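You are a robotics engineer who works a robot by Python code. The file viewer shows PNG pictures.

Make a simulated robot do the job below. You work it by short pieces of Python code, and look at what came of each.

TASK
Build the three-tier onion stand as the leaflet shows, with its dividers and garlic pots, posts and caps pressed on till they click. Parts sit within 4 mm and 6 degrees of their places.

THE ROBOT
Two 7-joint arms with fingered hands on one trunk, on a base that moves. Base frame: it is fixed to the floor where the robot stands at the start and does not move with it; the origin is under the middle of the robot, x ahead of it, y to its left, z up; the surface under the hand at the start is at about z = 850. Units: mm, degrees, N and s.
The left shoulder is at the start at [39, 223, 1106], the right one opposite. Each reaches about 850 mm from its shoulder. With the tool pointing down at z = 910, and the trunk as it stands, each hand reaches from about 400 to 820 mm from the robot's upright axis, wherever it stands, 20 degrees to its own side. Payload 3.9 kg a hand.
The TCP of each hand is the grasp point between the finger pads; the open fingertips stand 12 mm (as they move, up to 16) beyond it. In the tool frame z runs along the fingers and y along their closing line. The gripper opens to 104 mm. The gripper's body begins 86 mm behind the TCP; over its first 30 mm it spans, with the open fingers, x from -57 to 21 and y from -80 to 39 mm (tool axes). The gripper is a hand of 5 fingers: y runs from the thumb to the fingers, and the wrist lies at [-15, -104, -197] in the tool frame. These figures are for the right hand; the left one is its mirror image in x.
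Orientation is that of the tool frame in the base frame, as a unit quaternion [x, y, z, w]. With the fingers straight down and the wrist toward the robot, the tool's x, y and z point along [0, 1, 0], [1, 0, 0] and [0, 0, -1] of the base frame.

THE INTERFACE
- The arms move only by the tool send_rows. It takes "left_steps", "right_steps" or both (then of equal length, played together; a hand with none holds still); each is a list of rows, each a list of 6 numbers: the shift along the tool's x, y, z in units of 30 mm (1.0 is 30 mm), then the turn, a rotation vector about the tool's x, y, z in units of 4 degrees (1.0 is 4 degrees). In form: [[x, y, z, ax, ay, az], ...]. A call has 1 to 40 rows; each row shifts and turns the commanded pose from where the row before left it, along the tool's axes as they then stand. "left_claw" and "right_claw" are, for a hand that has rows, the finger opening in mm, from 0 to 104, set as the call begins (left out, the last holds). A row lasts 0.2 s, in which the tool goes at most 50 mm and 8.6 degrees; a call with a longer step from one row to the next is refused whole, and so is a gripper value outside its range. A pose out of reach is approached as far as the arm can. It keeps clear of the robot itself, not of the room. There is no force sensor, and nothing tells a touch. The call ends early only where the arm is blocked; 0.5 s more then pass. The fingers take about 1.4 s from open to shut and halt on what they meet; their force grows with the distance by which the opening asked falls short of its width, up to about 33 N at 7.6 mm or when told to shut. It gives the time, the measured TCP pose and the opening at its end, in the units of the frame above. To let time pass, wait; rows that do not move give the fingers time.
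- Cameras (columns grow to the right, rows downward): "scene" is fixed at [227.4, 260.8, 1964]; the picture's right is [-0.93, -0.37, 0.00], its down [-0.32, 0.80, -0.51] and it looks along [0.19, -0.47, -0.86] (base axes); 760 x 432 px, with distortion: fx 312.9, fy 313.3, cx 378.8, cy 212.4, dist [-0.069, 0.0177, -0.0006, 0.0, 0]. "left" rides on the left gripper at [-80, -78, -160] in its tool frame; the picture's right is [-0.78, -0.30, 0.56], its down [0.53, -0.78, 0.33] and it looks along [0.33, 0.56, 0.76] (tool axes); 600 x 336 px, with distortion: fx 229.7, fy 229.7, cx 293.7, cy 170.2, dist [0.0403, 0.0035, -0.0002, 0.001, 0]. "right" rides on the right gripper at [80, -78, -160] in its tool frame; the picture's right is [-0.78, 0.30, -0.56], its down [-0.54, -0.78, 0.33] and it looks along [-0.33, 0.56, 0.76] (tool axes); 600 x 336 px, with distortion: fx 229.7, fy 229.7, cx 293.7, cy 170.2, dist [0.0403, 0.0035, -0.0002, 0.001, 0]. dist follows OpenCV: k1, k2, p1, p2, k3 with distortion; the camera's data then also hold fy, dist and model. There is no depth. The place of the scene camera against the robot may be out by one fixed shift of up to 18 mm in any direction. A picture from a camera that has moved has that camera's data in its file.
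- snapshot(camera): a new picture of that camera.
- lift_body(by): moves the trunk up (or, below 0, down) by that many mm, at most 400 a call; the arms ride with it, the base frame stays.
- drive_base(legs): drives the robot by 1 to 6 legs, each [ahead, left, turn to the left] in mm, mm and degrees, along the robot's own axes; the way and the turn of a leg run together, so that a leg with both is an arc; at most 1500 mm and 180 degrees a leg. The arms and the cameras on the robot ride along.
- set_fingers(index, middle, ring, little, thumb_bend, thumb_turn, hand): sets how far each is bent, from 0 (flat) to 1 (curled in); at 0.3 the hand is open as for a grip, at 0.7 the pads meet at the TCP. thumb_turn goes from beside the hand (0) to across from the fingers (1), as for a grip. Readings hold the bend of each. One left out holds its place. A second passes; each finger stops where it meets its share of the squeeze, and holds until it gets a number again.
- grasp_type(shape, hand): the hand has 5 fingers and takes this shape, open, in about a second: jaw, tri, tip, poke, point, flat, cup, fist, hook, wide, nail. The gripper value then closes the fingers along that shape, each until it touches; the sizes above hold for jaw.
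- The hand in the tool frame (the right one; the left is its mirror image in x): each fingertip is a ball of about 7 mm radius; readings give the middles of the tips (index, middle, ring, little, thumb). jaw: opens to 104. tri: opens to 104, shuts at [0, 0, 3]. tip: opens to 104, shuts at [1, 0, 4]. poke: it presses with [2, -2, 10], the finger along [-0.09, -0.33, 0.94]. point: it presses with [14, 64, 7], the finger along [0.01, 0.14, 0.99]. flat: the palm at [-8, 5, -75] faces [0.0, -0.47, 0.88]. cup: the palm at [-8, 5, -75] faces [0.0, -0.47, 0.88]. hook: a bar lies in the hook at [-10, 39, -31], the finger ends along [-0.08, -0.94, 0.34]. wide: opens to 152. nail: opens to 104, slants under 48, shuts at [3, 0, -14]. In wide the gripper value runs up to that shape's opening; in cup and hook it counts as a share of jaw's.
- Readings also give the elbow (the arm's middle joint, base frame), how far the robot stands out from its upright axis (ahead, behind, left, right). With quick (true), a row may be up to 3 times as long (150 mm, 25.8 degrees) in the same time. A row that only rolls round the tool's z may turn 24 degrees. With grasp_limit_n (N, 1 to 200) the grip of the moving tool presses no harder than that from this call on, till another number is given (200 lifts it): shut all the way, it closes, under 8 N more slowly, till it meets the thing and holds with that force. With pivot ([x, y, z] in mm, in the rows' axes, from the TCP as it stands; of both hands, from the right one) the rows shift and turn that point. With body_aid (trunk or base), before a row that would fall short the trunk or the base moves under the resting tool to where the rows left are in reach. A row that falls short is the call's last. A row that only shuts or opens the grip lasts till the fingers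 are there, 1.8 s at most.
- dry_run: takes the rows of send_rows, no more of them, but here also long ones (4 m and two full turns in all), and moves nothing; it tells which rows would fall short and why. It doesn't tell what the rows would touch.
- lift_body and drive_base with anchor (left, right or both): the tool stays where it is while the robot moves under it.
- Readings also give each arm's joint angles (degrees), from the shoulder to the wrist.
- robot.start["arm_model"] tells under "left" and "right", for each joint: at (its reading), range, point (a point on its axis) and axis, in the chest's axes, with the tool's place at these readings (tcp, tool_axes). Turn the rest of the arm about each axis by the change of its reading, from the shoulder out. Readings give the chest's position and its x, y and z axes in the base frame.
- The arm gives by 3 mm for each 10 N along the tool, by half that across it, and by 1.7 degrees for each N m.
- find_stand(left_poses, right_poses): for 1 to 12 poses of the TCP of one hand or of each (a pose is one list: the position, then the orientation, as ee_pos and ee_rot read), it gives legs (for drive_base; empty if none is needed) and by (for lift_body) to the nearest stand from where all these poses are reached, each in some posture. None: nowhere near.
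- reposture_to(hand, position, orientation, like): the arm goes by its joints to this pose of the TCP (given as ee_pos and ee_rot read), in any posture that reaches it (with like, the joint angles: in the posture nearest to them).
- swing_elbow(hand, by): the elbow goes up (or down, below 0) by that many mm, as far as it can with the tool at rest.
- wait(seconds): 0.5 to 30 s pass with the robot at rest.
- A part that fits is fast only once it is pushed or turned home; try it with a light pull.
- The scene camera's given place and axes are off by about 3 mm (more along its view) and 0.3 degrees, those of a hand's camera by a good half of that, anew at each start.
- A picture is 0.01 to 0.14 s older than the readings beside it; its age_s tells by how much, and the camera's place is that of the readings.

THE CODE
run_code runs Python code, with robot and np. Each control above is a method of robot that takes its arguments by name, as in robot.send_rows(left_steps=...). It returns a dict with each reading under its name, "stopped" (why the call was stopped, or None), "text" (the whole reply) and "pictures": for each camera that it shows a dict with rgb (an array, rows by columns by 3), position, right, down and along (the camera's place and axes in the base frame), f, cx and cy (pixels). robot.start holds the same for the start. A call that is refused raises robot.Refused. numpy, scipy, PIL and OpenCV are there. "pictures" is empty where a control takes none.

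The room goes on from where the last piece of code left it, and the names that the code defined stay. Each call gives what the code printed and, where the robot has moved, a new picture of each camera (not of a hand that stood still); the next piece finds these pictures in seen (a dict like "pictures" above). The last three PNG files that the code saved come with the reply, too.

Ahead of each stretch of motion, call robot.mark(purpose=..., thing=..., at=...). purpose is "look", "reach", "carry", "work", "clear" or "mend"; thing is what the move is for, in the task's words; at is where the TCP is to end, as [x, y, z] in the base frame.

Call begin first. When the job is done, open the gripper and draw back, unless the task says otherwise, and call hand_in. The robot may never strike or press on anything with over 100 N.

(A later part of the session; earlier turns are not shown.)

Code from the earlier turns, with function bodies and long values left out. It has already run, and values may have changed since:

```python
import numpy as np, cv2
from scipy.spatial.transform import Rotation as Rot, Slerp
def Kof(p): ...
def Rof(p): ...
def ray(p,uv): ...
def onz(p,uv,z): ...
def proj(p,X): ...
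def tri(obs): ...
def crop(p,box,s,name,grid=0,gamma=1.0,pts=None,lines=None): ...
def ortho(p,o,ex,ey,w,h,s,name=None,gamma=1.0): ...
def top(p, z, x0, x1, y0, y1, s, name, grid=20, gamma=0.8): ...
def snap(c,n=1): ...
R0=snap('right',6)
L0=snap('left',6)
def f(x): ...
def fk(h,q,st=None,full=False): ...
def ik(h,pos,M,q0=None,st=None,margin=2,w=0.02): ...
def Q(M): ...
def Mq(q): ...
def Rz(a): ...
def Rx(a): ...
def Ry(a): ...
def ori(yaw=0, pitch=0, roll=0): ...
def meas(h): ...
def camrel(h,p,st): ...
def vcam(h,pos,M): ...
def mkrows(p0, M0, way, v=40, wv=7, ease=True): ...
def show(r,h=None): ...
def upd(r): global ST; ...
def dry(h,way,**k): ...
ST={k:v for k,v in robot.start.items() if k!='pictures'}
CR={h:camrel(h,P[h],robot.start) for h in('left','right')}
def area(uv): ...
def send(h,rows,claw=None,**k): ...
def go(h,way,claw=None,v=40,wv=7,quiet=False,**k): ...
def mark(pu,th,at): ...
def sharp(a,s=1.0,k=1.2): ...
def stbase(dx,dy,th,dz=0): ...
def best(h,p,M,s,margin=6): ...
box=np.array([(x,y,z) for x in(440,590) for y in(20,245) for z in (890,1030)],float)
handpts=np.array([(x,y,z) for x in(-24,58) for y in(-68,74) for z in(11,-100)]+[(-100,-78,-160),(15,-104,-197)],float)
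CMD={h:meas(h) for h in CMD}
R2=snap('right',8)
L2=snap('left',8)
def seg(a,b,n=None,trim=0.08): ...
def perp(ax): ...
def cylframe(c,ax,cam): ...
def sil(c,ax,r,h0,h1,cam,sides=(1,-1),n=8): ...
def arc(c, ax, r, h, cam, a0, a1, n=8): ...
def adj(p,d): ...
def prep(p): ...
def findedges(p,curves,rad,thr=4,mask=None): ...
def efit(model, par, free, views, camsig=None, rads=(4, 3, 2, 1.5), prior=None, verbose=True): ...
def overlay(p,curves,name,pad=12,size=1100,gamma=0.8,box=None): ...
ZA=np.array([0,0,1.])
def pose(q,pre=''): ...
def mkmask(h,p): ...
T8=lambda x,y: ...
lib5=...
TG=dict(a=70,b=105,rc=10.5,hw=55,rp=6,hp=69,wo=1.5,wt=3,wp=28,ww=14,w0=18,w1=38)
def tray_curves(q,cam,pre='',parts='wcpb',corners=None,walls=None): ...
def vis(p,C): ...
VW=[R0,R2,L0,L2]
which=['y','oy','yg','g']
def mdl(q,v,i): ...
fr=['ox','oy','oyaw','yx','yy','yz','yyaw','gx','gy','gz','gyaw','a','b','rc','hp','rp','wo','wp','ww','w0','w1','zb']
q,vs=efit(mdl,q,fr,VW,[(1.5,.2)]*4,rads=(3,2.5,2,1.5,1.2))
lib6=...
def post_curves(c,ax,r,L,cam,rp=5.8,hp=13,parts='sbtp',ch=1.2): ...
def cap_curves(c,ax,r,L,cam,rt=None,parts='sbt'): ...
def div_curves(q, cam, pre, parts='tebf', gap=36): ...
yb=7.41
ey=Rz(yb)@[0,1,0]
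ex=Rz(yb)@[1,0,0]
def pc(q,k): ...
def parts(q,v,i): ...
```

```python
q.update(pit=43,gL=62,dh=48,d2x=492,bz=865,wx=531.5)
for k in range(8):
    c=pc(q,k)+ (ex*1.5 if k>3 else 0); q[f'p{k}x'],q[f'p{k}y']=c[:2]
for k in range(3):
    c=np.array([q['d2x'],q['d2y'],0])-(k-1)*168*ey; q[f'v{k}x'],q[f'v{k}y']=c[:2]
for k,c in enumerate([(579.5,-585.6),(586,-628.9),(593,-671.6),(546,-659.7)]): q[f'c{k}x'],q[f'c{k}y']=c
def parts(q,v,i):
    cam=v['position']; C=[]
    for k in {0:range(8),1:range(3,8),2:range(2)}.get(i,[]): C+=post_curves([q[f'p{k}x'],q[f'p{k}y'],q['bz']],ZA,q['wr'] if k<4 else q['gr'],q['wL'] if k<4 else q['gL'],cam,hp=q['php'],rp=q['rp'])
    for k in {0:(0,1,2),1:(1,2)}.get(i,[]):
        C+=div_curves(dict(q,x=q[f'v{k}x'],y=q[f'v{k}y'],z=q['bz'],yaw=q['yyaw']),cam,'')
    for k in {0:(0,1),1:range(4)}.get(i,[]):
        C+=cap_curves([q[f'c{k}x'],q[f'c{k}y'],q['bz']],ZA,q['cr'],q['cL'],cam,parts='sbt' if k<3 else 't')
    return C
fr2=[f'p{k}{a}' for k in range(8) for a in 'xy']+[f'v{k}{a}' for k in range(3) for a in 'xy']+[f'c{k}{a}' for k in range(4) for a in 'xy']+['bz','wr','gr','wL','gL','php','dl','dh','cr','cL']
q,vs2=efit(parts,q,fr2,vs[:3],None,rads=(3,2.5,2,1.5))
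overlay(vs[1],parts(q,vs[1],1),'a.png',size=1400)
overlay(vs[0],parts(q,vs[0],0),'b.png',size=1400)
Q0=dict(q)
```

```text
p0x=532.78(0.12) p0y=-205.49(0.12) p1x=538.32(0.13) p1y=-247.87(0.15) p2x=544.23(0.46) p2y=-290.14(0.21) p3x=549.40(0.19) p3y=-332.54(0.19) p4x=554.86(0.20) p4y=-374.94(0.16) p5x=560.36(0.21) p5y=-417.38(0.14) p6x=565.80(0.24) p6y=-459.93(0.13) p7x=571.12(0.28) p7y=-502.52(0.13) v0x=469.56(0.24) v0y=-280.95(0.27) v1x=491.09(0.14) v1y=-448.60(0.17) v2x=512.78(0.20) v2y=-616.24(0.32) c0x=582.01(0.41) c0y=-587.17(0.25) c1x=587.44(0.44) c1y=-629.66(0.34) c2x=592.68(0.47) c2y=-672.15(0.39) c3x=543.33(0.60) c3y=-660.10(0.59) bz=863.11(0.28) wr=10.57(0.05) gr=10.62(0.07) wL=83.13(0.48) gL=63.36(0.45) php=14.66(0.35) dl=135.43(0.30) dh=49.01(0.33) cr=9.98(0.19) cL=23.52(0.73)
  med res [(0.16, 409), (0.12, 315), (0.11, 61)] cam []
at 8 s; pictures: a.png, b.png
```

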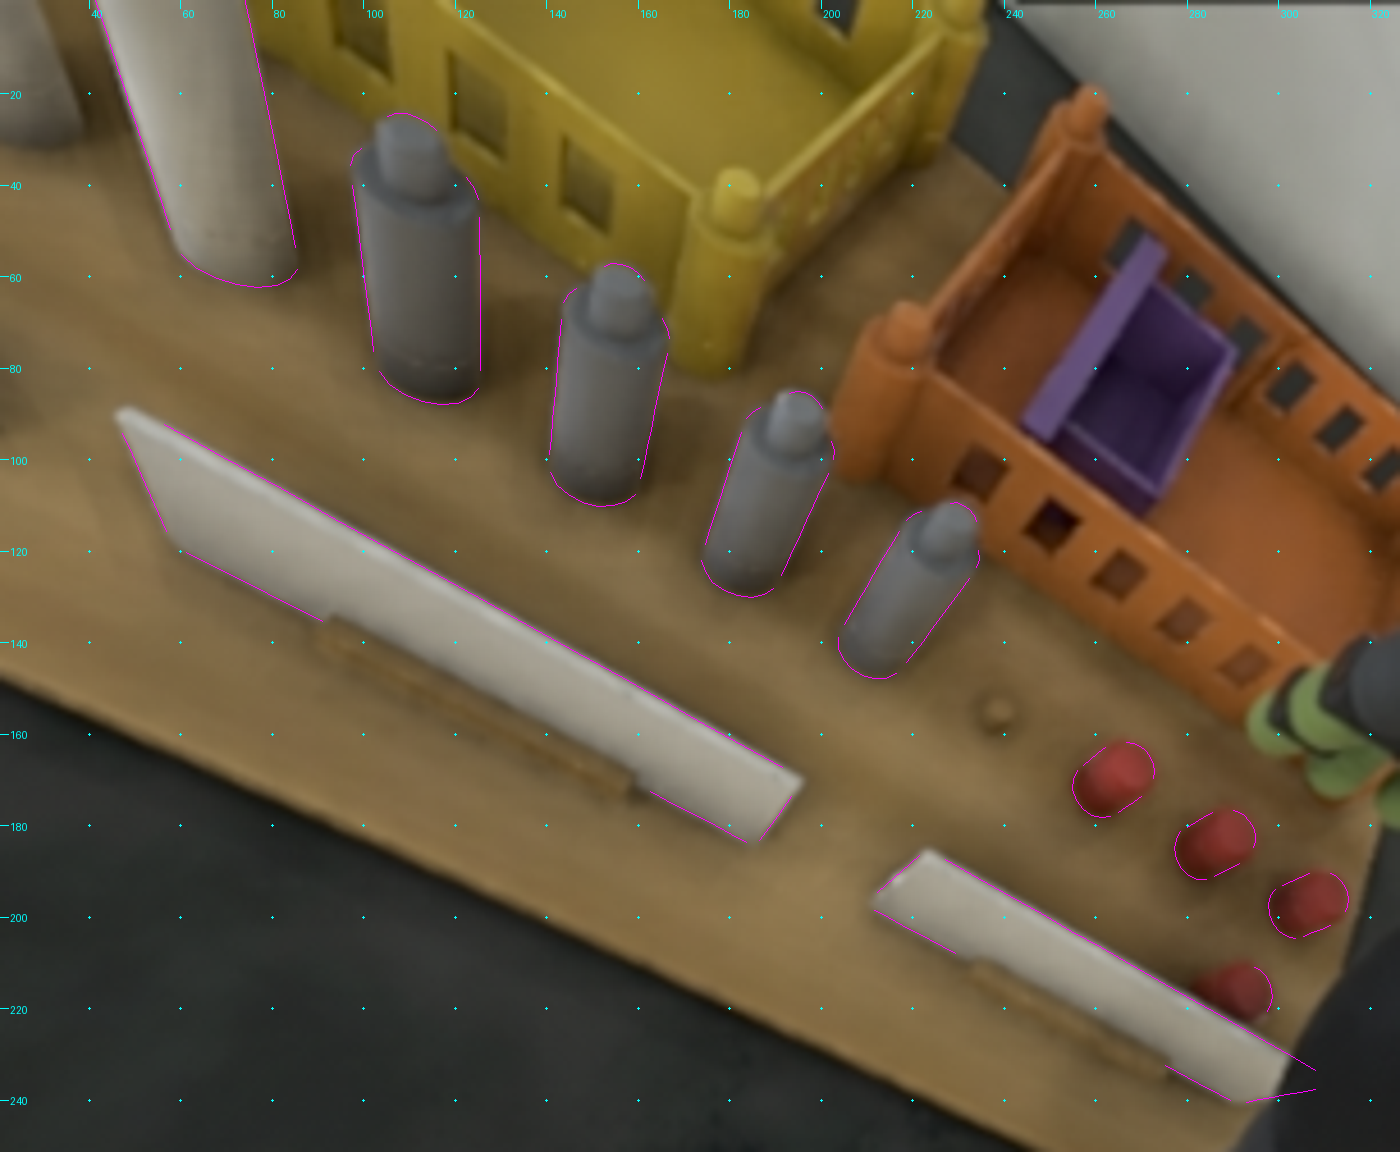

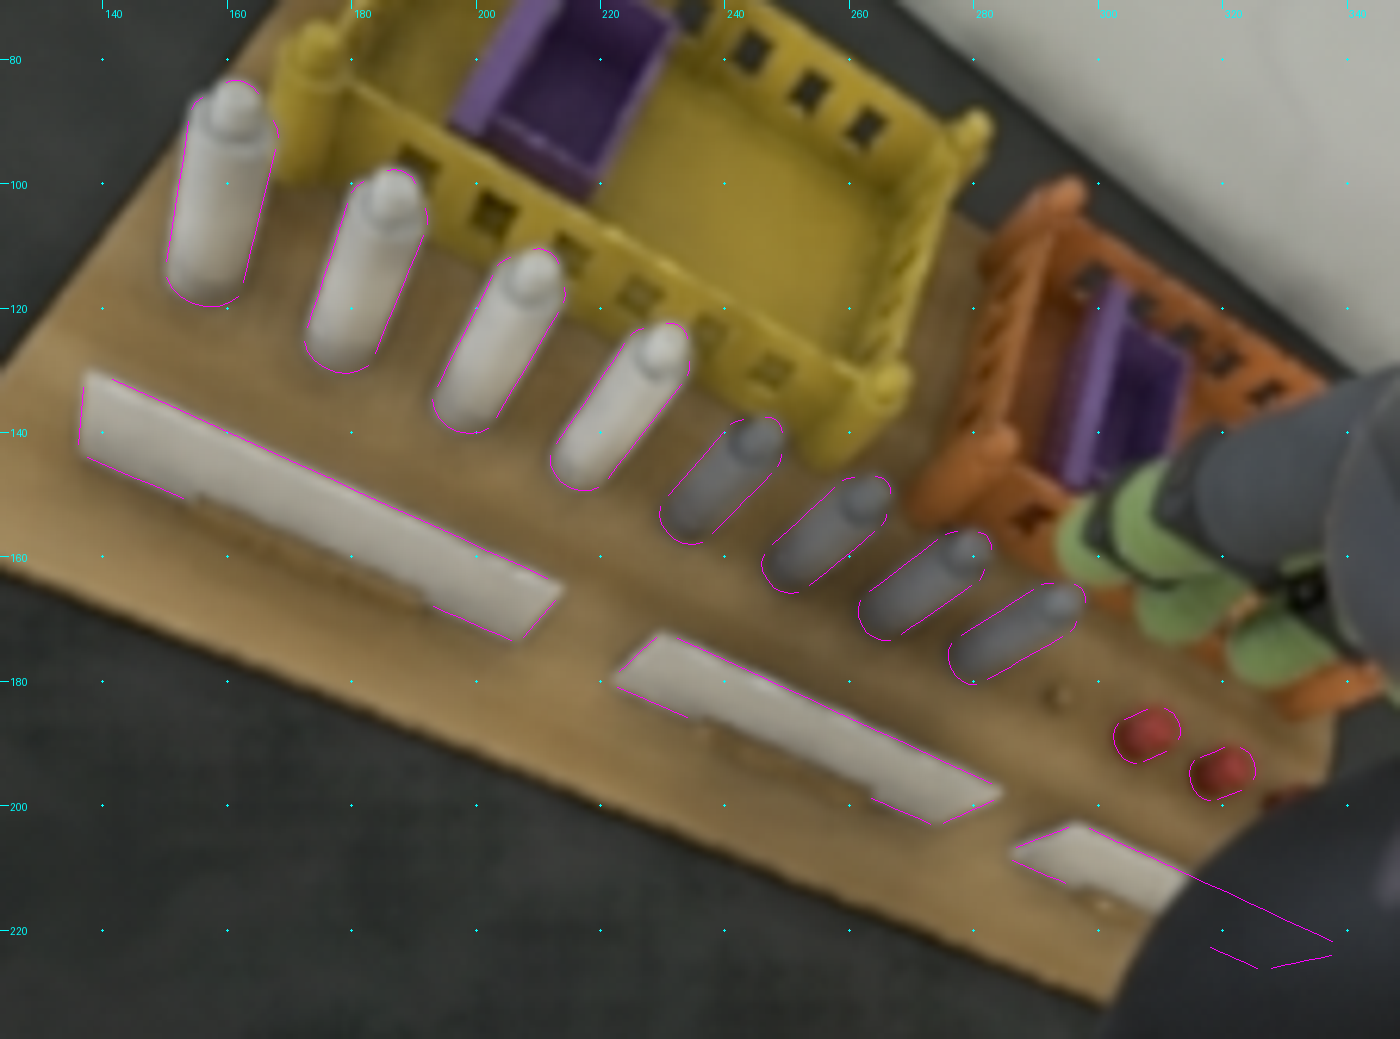

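```python
mark('reach','divider',[512.8,-616,900])
r=upd(robot.grasp_type(shape='tri',hand='right')); print(r['text'])
R3=snap('right',6); print(R3['position'],R2['position'],camrel('right',R3,ST)[0]); L3=snap('left',1); print(L3['position'],L2['position'],camrel('left',L3,ST)[0])
crop(R3,(200,100,450,336),4.5,'a.png',grid=20,gamma=0.7,pts=meas('right')[0]+np.array(ST['right_fingertips'])@meas('right')[1].T)
```

```text
time: 9.2
left_ee_pos: [415.8, 274.0, 1118.6]
left_ee_rot: [0.5, 0.866, 0.001, -0.001]
left_grip_width: 103.5
left_shape: jaw
left_bend: [0.3, 0.3, 0.3, 0.3, 0.3, 0.97]
left_fingertips: [[-6.0, 57.8, 3.1], [10.6, 59.5, 4.4], [27.7, 59.9, 0.7], [43.4, 57.1, -19.4], [0.1, -58.7, 1.6]]
left_joint angles: [100.0, 14.7, -55.0, 96.5, 58.1, -115.3, 64.5]
left_elbow: [163.8, 431.3, 1140.4]
right_ee_pos: [478.9, -596.9, 1003.1]
right_ee_rot: [0.664, 0.748, 0.0, 0.0]
right_grip_width: 102.3
right_shape: tri
right_bend: [0.31, 0.3, 0.94, 0.93, 0.3, 0.97]
right_fingertips: [[8.5, 57.6, 3.7], [-9.4, 59.0, 3.8], [-25.4, -6.9, -53.1], [-37.0, -9.2, -57.1], [-0.1, -58.7, 1.7]]
right_joint angles: [83.5, 131.3, -73.0, 78.5, 114.3, -66.4, -30.3]
right_elbow: [106.1, -495.5, 1154.8]
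trunk travel left (down, up): [-224.0, 167.0]
robot x, y, heading: [2.0, 1.2, 30.0]
stands out: [574.0, 406.0, 359.0, 823.0]
chest position: [0.2, -3.3, 1109.0]
chest axes: [[0.8618, 0.4972, -0.1004], [-0.4995, 0.8663, 0.0024], [0.0882, 0.0481, 0.9949]]
[ 391.5 -526.8 1165.1] [ 391.7 -526.9 1165. ] [  79.97  -78.47 -162.  ]
[ 390.2  164.5 1279.9] [ 390.   164.4 1279.9] [ -81.59  -76.8  -161.58]
at 9 s; pictures: scene, a.png
```

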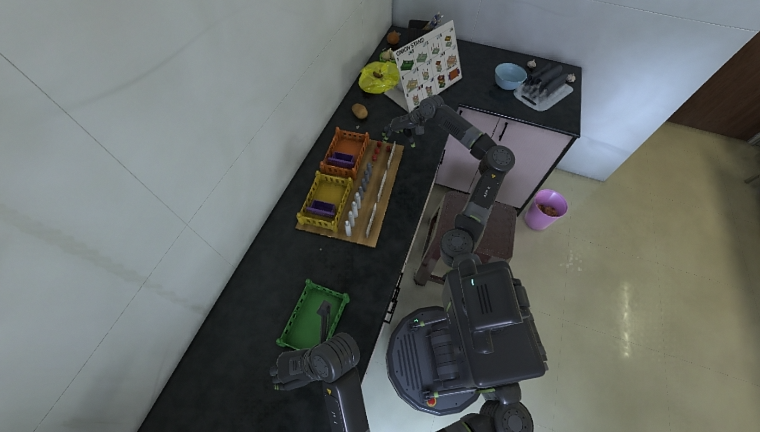

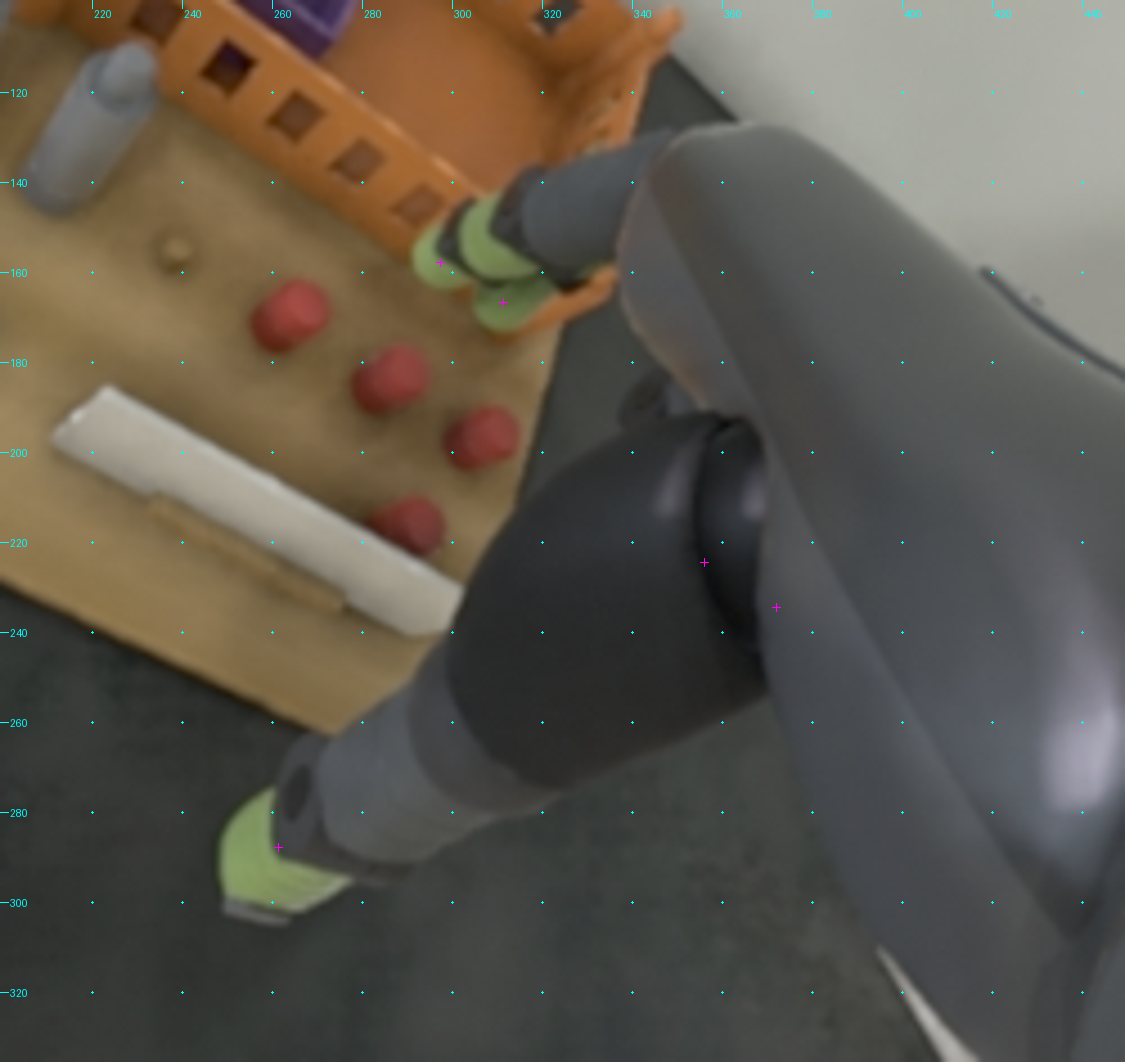

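```python
def go2(wl,wr,cl=None,cr=None,v=40,wv=7,dryonly=False,**k):
    rl,pl,Ml=mkrows(*CMD['left'],wl,v=v,wv=wv); rr,pr,Mr=mkrows(*CMD['right'],wr,v=v,wv=wv)
    n=max(len(rl),len(rr)); rl+= [[0.]*6]*(n-len(rl)); rr+=[[0.]*6]*(n-len(rr))
    if dryonly: return robot.dry_run(left_steps=rl,right_steps=rr)['text']
    a=dict(left_steps=rl,right_steps=rr)
    if cl is not None: a['left_claw']=float(cl)
    if cr is not None: a['right_claw']=float(cr)
    r=upd(robot.send_rows(**a,**k)); CMD['left']=(pl,Ml); CMD['right']=(pr,Mr); show(r)
    if r['stopped']:
        print(r['text'])
        for h in CMD: CMD[h]=meas(h)
    return r
CMD={h:meas(h) for h in CMD}
OBS=(np.array([440,410,1020.]),ori(-45,55,-25))
c=vcam('left',*OBS); print(c['position'],proj(c,box).round().tolist(),(OBS[0]+handpts@OBS[1].T).min(0))
wl=[OBS]; wr=[(np.array([512.8,-616.2,932]),ori(7.4),8)]
print(go2(wl,wr,dryonly=True))
```

```text
[ 270.67  491.42 1079.3 ] [[522.0, 218.0], [515.0, 131.0], [435.0, 275.0], [420.0, 161.0], [427.0, 203.0], [420.0, 140.0], [350.0, 238.0], [337.0, 162.0]] [259.93 374.46 939.29]
every row is in reach
left fingertips at the last pose, as now bent (base frame): [[476.0, 396.0, 1065.0], [488.0, 406.0, 1058.0], [498.0, 419.0, 1054.0], [498.0, 444.0, 1055.0], [403.0, 419.0, 976.0]]
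right fingertips at the last pose, as now bent (base frame): [[569.0, -600.0, 930.0], [572.0, -617.0, 929.0], [509.0, -641.0, 986.0], [509.0, -653.0, 990.0], [454.0, -623.0, 931.0]]
at 9 s; pictures: scene
```

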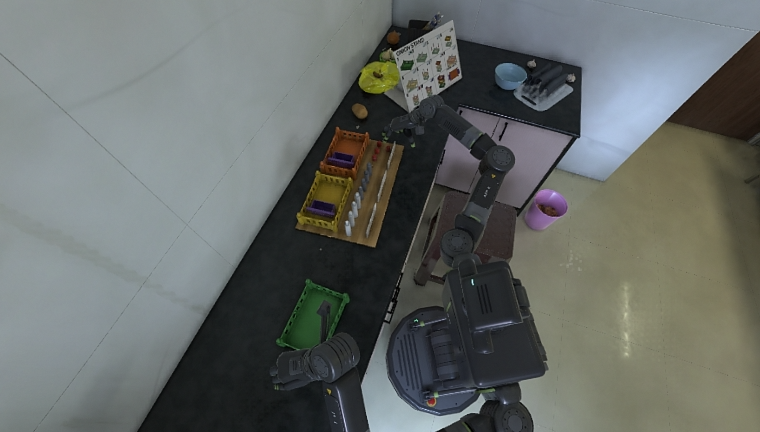

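```python
mark('reach','divider',wr[0][0])
r=go2(wl,wr,cr=26)
def look(h,n=5):
    p=snap(h,n)
    if h!='scene':
        p['ee']=meas(h); p['cmd']=(CMD[h][0].copy(),CMD[h][1].copy()); p['tips']=np.array(ST[h+'_fingertips']); HIST[h].append(p)
    return p
HIST={'left':[],'right':[]}
R4=look('right'); L4=mkmask('left',look('left',8))
print(ST['right_fingertips'],camrel('right',R4,ST)[0],camrel('left',L4,ST)[0])
def dv(q,k): return dict(q,x=q[f'v{k}x'],y=q[f'v{k}y'],z=q['bz'],yaw=q['yyaw'])
overlay(R4,div_curves(dv(Q0,2),R4['position'],''),'a.png',box=(130,100,400,300))
overlay(L4,vis(L4,tray_curves(Q0,L4['position'],'g','wcpbo')),'b.png')
```

```text
left pos [ 442.2  412.  1020.9] err [2.2 2.  0.9] rot err [ 0.05 -0.06  0.06] w 103.5 q [55, 28, -17, 70, 118, -70, -40]
right pos [ 514.  -614.5  932.2] err [1.2 1.7 0.2] rot err [ 0.08  0.09 -0.02] w 26.3 q [90, 124, -85, 70, 114, -60, -37]
t 13.1 stopped: None
[[9.2, 19.7, 4.0], [-9.4, 20.3, 4.5], [-24.4, -6.7, -54.9], [-36.2, -8.3, -62.4], [0.4, -21.7, 3.2]] [  78.33  -79.14 -161.68] [ -81.56  -78.63 -160.47]
at 13 s; pictures: scene, right, left, a.png, b.png
```

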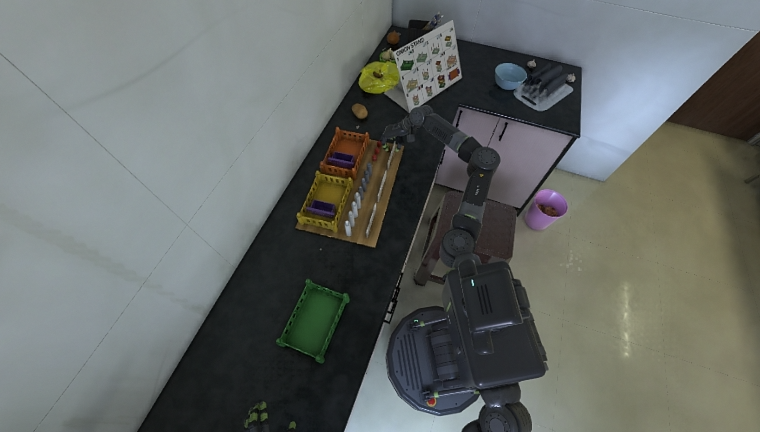

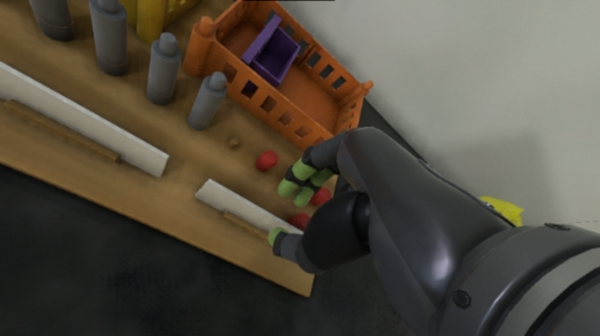

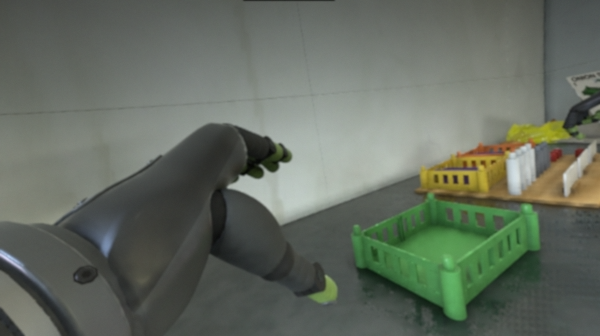

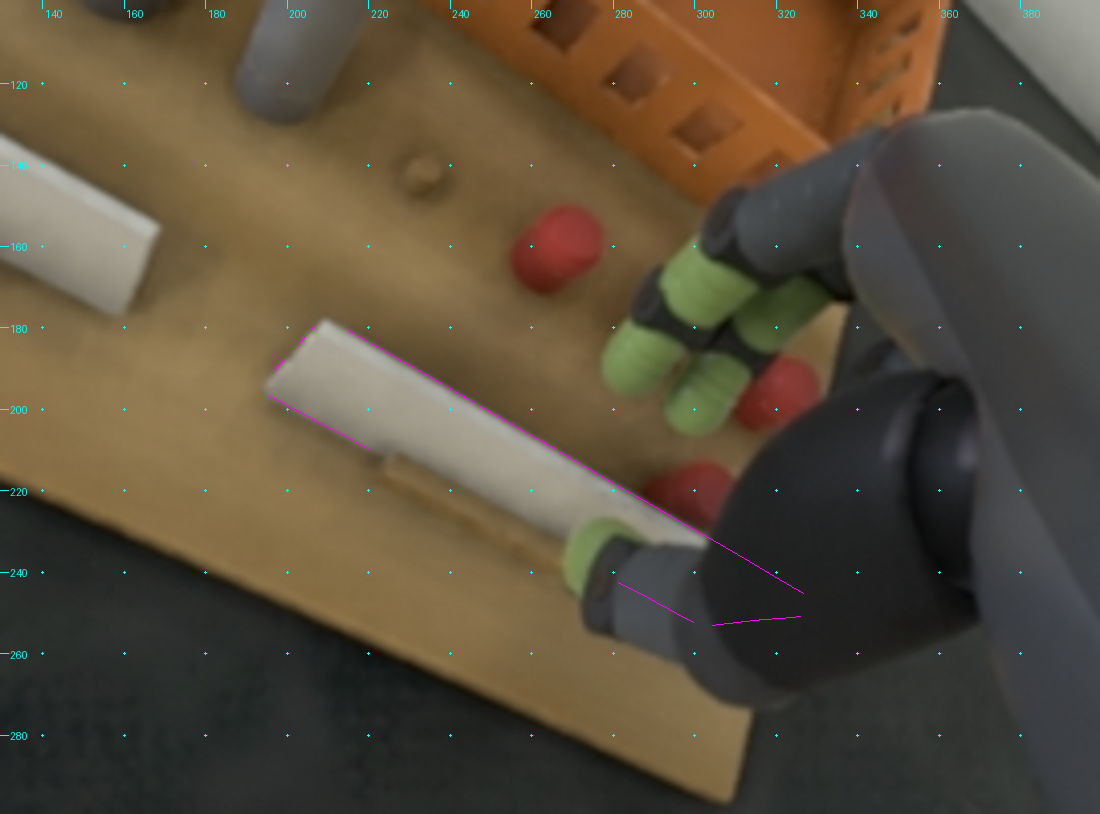

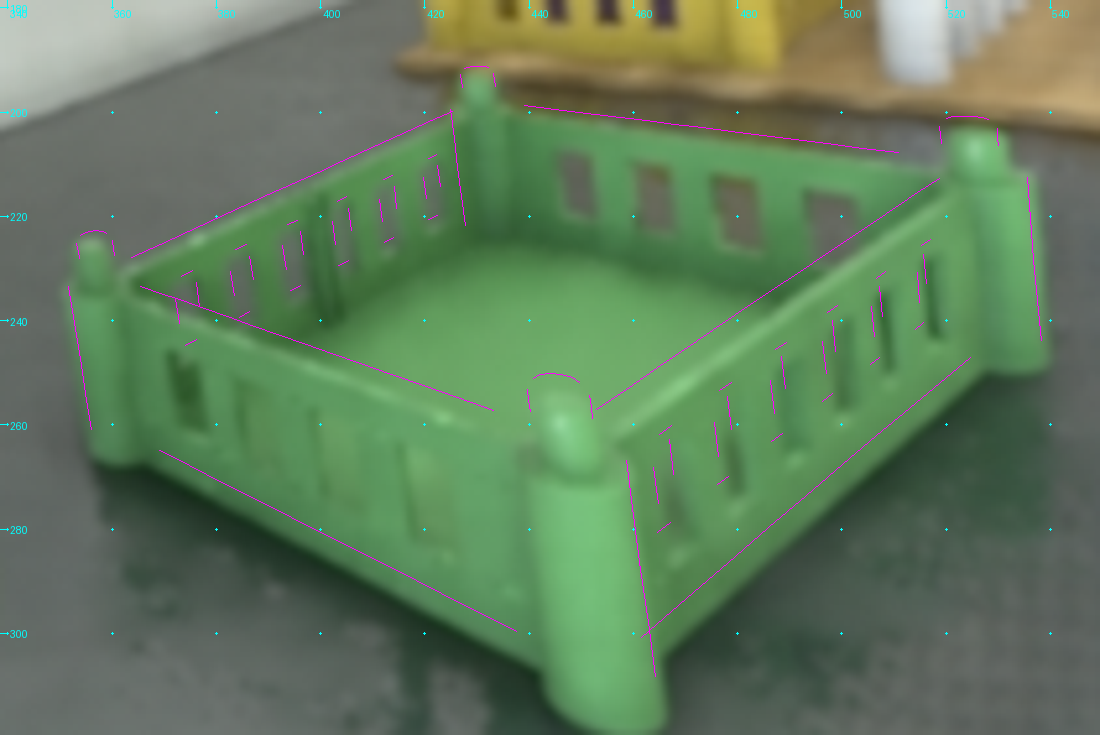

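```python
CRS={'right':[CR['right'],camrel('right',R3,{'right_ee_pos':[478.9,-596.9,1003.1],'right_ee_rot':[0.664,0.748,0,0]})],'left':[CR['left']]}
def crmean(h):
    L=list(CRS[h])+[(p['ee'][1].T@(p['position']-p['ee'][0]),Rof(p)@p['ee'][1]) for p in HIST[h]]
    return np.mean([a for a,b in L],0),Rot.from_matrix([b for a,b in L]).mean().as_matrix()
def toolof(h,p):
    # tool pose implied by the camera pose of picture p
    t,Rr=CR[h]; M=Rof(p).T@Rr; return np.array(p['position'])-M@t,M
for h in CR: CR[h]=crmean(h)
print(CR['right'][0])
def m2(q,v,i):
    cam=v['position']; C=[]
    for k in range(4,8): C+=post_curves([q[f'p{k}x'],q[f'p{k}y'],q['bz']],ZA,q['gr'],q['gL'],cam,hp=q['php'],rp=q['rp'])
    for k in (1,2): C+=div_curves(dv(q,k),cam,'')
    C+=cap_curves([q['c0x'],q['c0y'],q['bz']],ZA,q['cr'],q['cL'],cam)
    C+=tray_curves(q,cam,'o','wcpbo')
    return C
def handmask(p,h,extra=True):
    mkmask(h,p); t,Rr=CR[h]; pos,M=toolof(h,p); m=p['mask']
    m[:]=0
    pl=np.array([(335,130),(350,122),(385,122),(470,185),(600,225),(600,336),(400,336),(372,266),(318,278),(297,250),(300,222),(325,193),(333,170)])
    kn=[(345,135),(345,135),None,None,(310,250)]
    if h=='left': pl[:,0]=587-pl[:,0]; kn=[None if k is None else (587-k[0],k[1]) for k in kn]
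    cv2.fillPoly(m,[pl],1)
    uv=proj(p,pos+p['tips']@M.T)
    for i,(u,k) in enumerate(zip(uv,kn)):
        if k is None: continue
        u=tuple(int(round(a)) for a in u)
        if i<4:
            mid=(305,163) if h=='right' else (282,163)
            cv2.line(m,u,mid,1,24); cv2.line(m,mid,k,1,28)
        else: cv2.line(m,u,k,1,30)
    return p
handmask(R4,'right')
_,v4=efit(m2,Q0,[],[R4],[(3,.3)])
tp,tM=toolof('right',v4[0]); print('tool by vision',tp,'read',meas('right')[0],'cmd',CMD['right'][0])
def mg(q,v,i): return tray_curves(q,v['position'],'g','wcpbo')
L4a=adj(L4,np.array([0,0,4,0,0,0.]))
qq,vl=efit(mg,Q0,['zb','hp','rp'],[L4a],[(4,.4)],rads=(3,2.5,2,1.5))
overlay(vl[0],vis(vl[0],mg(qq,vl[0],0)),'b.png')
```

```text
[  79.41  -77.79 -161.69]

  med res [(0.19, 347)] cam [[-1.09, 0.9, 2.89, -0.1, -0.07, -0.09]]
tool by vision [ 511.79 -615.35  935.33] read [ 514.  -614.5  932.2] cmd [ 512.8 -616.2  932. ]
zb=3.27(0.29) hp=72.35(0.26) rp=5.34(0.17)
  med res [(0.22, 222)] cam [[5.81, -4.11, -2.37, -0.15, 0.42, -0.15]]
at 13 s; pictures: b.png
```

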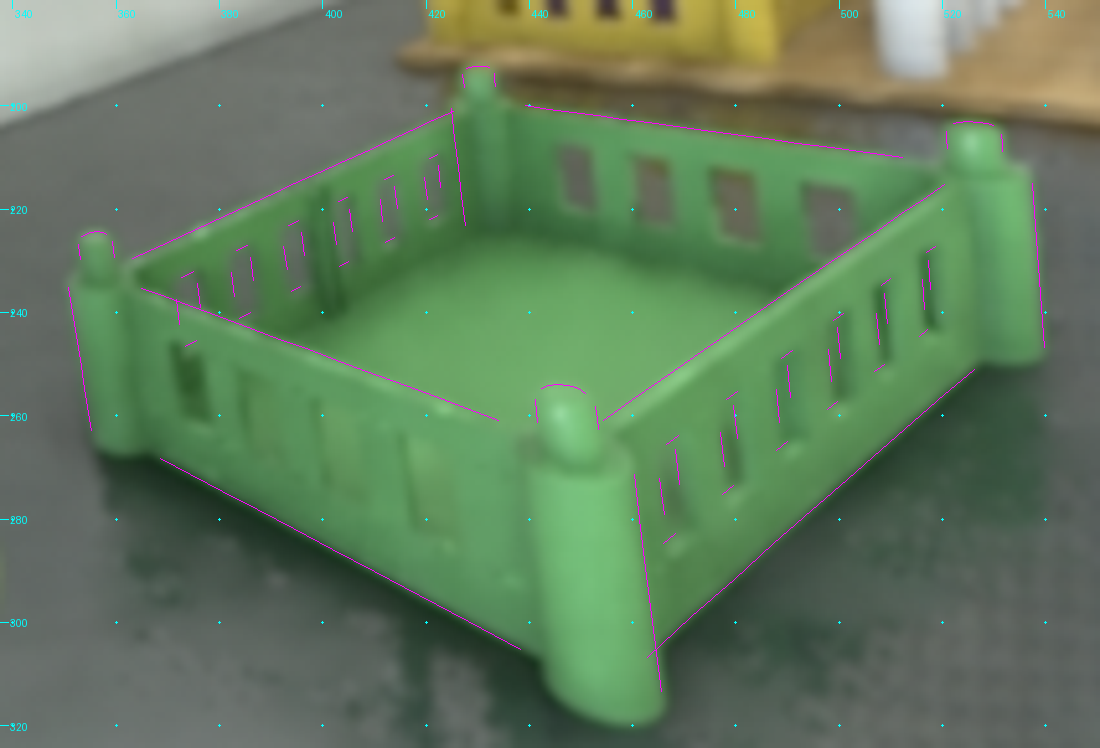

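```python
def close(h,w=0,**k):
    r=send(h,[[0.]*6],w,**k); show(r,h); print(ST[h+'_fingertips']); return r
def rel(h,d,v=40,**k): return go(h,[(CMD[h][0]+np.array(d,float),None)],v=v,**k)
g=np.array([513.2,-616.6,900.5])
mark('reach','divider',g)
go('right',[(g,None)],v=12)
close('right')
R5=look('right')
crop(R5,(170,130,370,290),6,'a.png',grid=20,gamma=0.8,lines=div_curves(dv(Q0,2),R5['position'],''))
```

```text
right pos [ 512.7 -615.2  901.8] err [-0.5  1.4  1.3] rot err [ 0.24  0.1  -0.02] w 26.3 q [93, 124, -91, 70, 114, -57, -38]
t 14.0 stopped: None
right pos [ 513.7 -615.5  901.4] err [0.5 1.1 0.9] rot err [ 0.08  0.09 -0.02] w 0.0 q [93, 124, -91, 70, 114, -57, -38]
t 15.5 stopped: None
[[8.3, 3.8, 4.1], [-7.2, 3.3, 2.4], [-25.4, -6.9, -56.5], [-35.4, -7.6, -63.6], [0.9, -8.6, 1.1]]
at 16 s; pictures: scene, right, a.png
```

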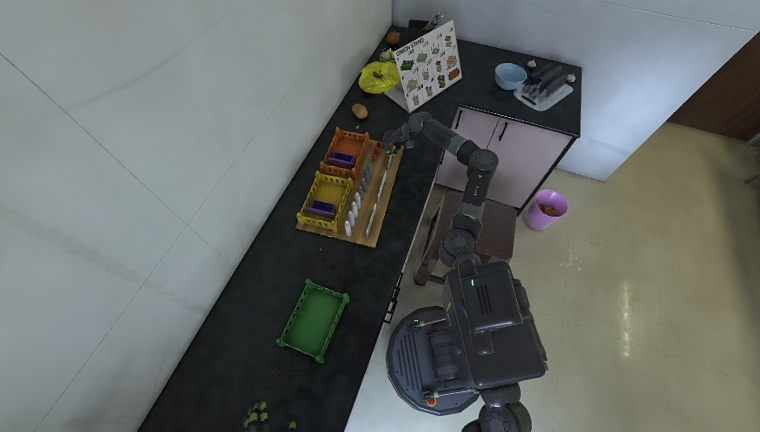

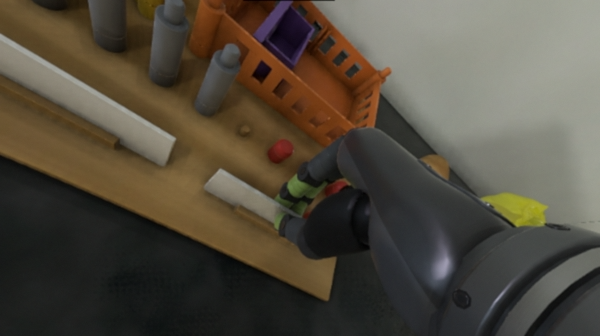

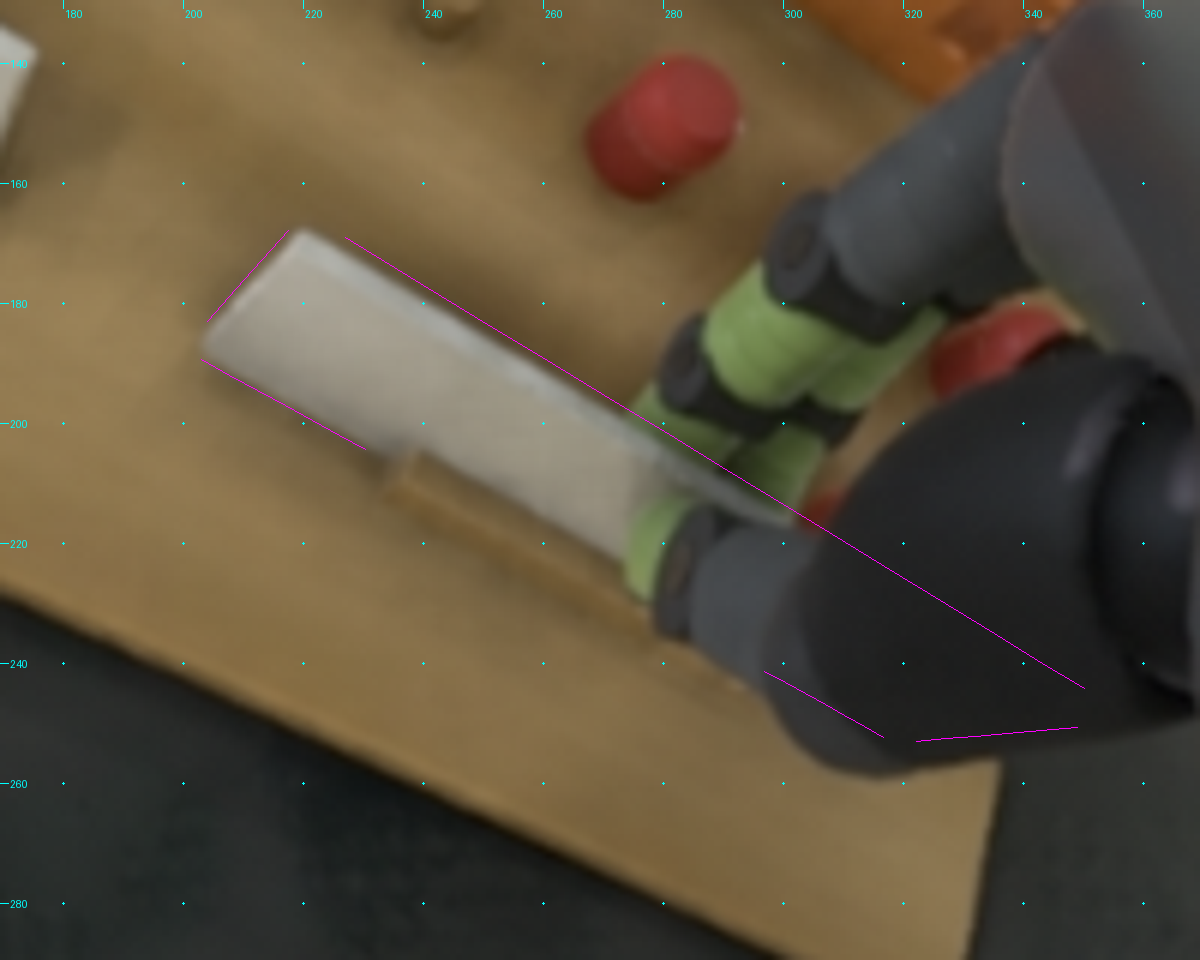

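```python
lib7=r'''
def smooth(p0,M0,way,v=42,wv=7.5,rad=45,acc=14):
    # rounded polyline with an eased speed; returns a dense list of (pos,M)
    Ps=[np.array(p0,float)]+[np.array(w[0],float) for w in way]; Ms=[M0]
    for w in way: Ms.append(w[1] if w[1] is not None else Ms[-1])
    n=len(Ps)-1; L=[np.linalg.norm(Ps[i+1]-Ps[i]) for i in range(n)]
    def at(s):
        i=min(int(s),n-1); f=s-i
        return Ps[i]+f*(Ps[i+1]-Ps[i]), Ms[i]@Rot.from_rotvec(f*Rot.from_matrix(Ms[i].T@Ms[i+1]).as_rotvec()).as_matrix()
    S=np.linspace(0,n,n*80+1); D=[at(s) for s in S]; X=np.array([d[0] for d in D])
    for i in range(1,n):
        r=min(rad,.45*L[i-1],.45*L[i])
        if r<1: continue
        s0=i-r/L[i-1]; s1=i+r/L[i]; A=at(s0)[0]; B=at(s1)[0]
        for j,s in enumerate(S):
            if s0<s<s1:
                t=.5*(s-s0)/(i-s0) if s<i else .5+.5*(s-i)/(s1-i)
                X[j]=(1-t)**2*A+2*t*(1-t)*Ps[i]+t*t*B
    Rs=Rot.from_matrix([d[1] for d in D])
    ds=np.maximum(np.linalg.norm(np.diff(X,axis=0),axis=1),np.degrees((Rs[:-1].inv()*Rs[1:]).magnitude())*v/wv)+1e-9
    c=np.r_[0,np.cumsum(ds)]; T=c[-1]; N=1
    while True:
        sp=np.array([min(v,acc*(i+1),acc*(N-i)) for i in range(N)],float)
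        if sp.sum()>=T: break
        N+=1
    u=np.cumsum(sp)/sp.sum()*T; u[-1]=T
    Rr=Slerp(c,Rs)(np.clip(u,0,T)).as_matrix()
    return [(np.array([np.interp(a,c,X[:,k]) for k in range(3)]),Rr[i]) for i,a in enumerate(u)]
def flow(h,way,claw=None,dryonly=False,tail=(),v=42,wv=7.5,rad=45,**k):
    W=[(p,M,50) for p,M in smooth(*CMD[h],way,v=v,wv=wv,rad=rad)]+list(tail)
    if dryonly:
        rows,_,_=mkrows(*CMD[h],W,wv=8.5); return len(rows),robot.dry_run(**{h+'_steps':rows[:40]})['text']
    return go(h,W,claw,wv=8.5,**k)
'''
open('lib7.py','w').write(lib7); exec(lib7)
p=CMD['right'][0]
way=[(p+[0,0,75],None),(np.array([460,-330,1015.]),ori(40)),(np.array([495,60,1015.]),ori(85)),(np.array([502,138+2,975.]),ori(91.3))]
print(flow('right',way,dryonly=True))
```

```text
(22, 'every row is in reach\nright fingertips at the last pose, as now bent (base frame): [[495.0, 145.0, 971.0], [510.0, 145.0, 972.0], [528.0, 134.0, 1033.0], [539.0, 134.0, 1039.0], [502.0, 133.0, 973.0]]')
at 16 s; pictures: scene
```

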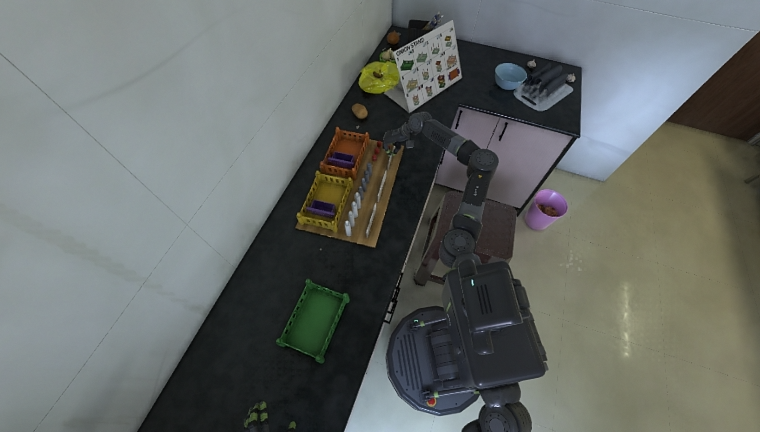

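```python
way[-1]=(np.array([502,140,968.]),ori(91.3))
mark('carry','divider',way[-1][0])
r=flow('right',way,rad=35); print(ST['right_fingertips'])
R6=handmask(look('right',8),'right'); L6=handmask(look('left',8),'left'); print(L6['position'],L4['position'])
overlay(R6,vis(R6,mg(Q0,R6,0)),'a.png',size=1400)
crop(L6,(330,120,570,330),5.5,'b.png',grid=20,gamma=0.9)
```

```text
right pos [503.7 141.7 968.1] err [1.7 1.7 0.1] rot err [-0.23  0.11 -0.38] w 0.0 q [80, 43, -56, 101, 87, -78, -8]
t 21.3 stopped: None
[[9.9, 3.3, 3.3], [-9.4, 4.4, 3.8], [-25.4, -5.0, -64.8], [-36.9, -6.1, -70.9], [0.5, -6.8, 1.8]]
[ 274.3  494.5 1078.9] [ 273.2  492.6 1080.3]
at 21 s; pictures: scene, right, a.png, b.png
```

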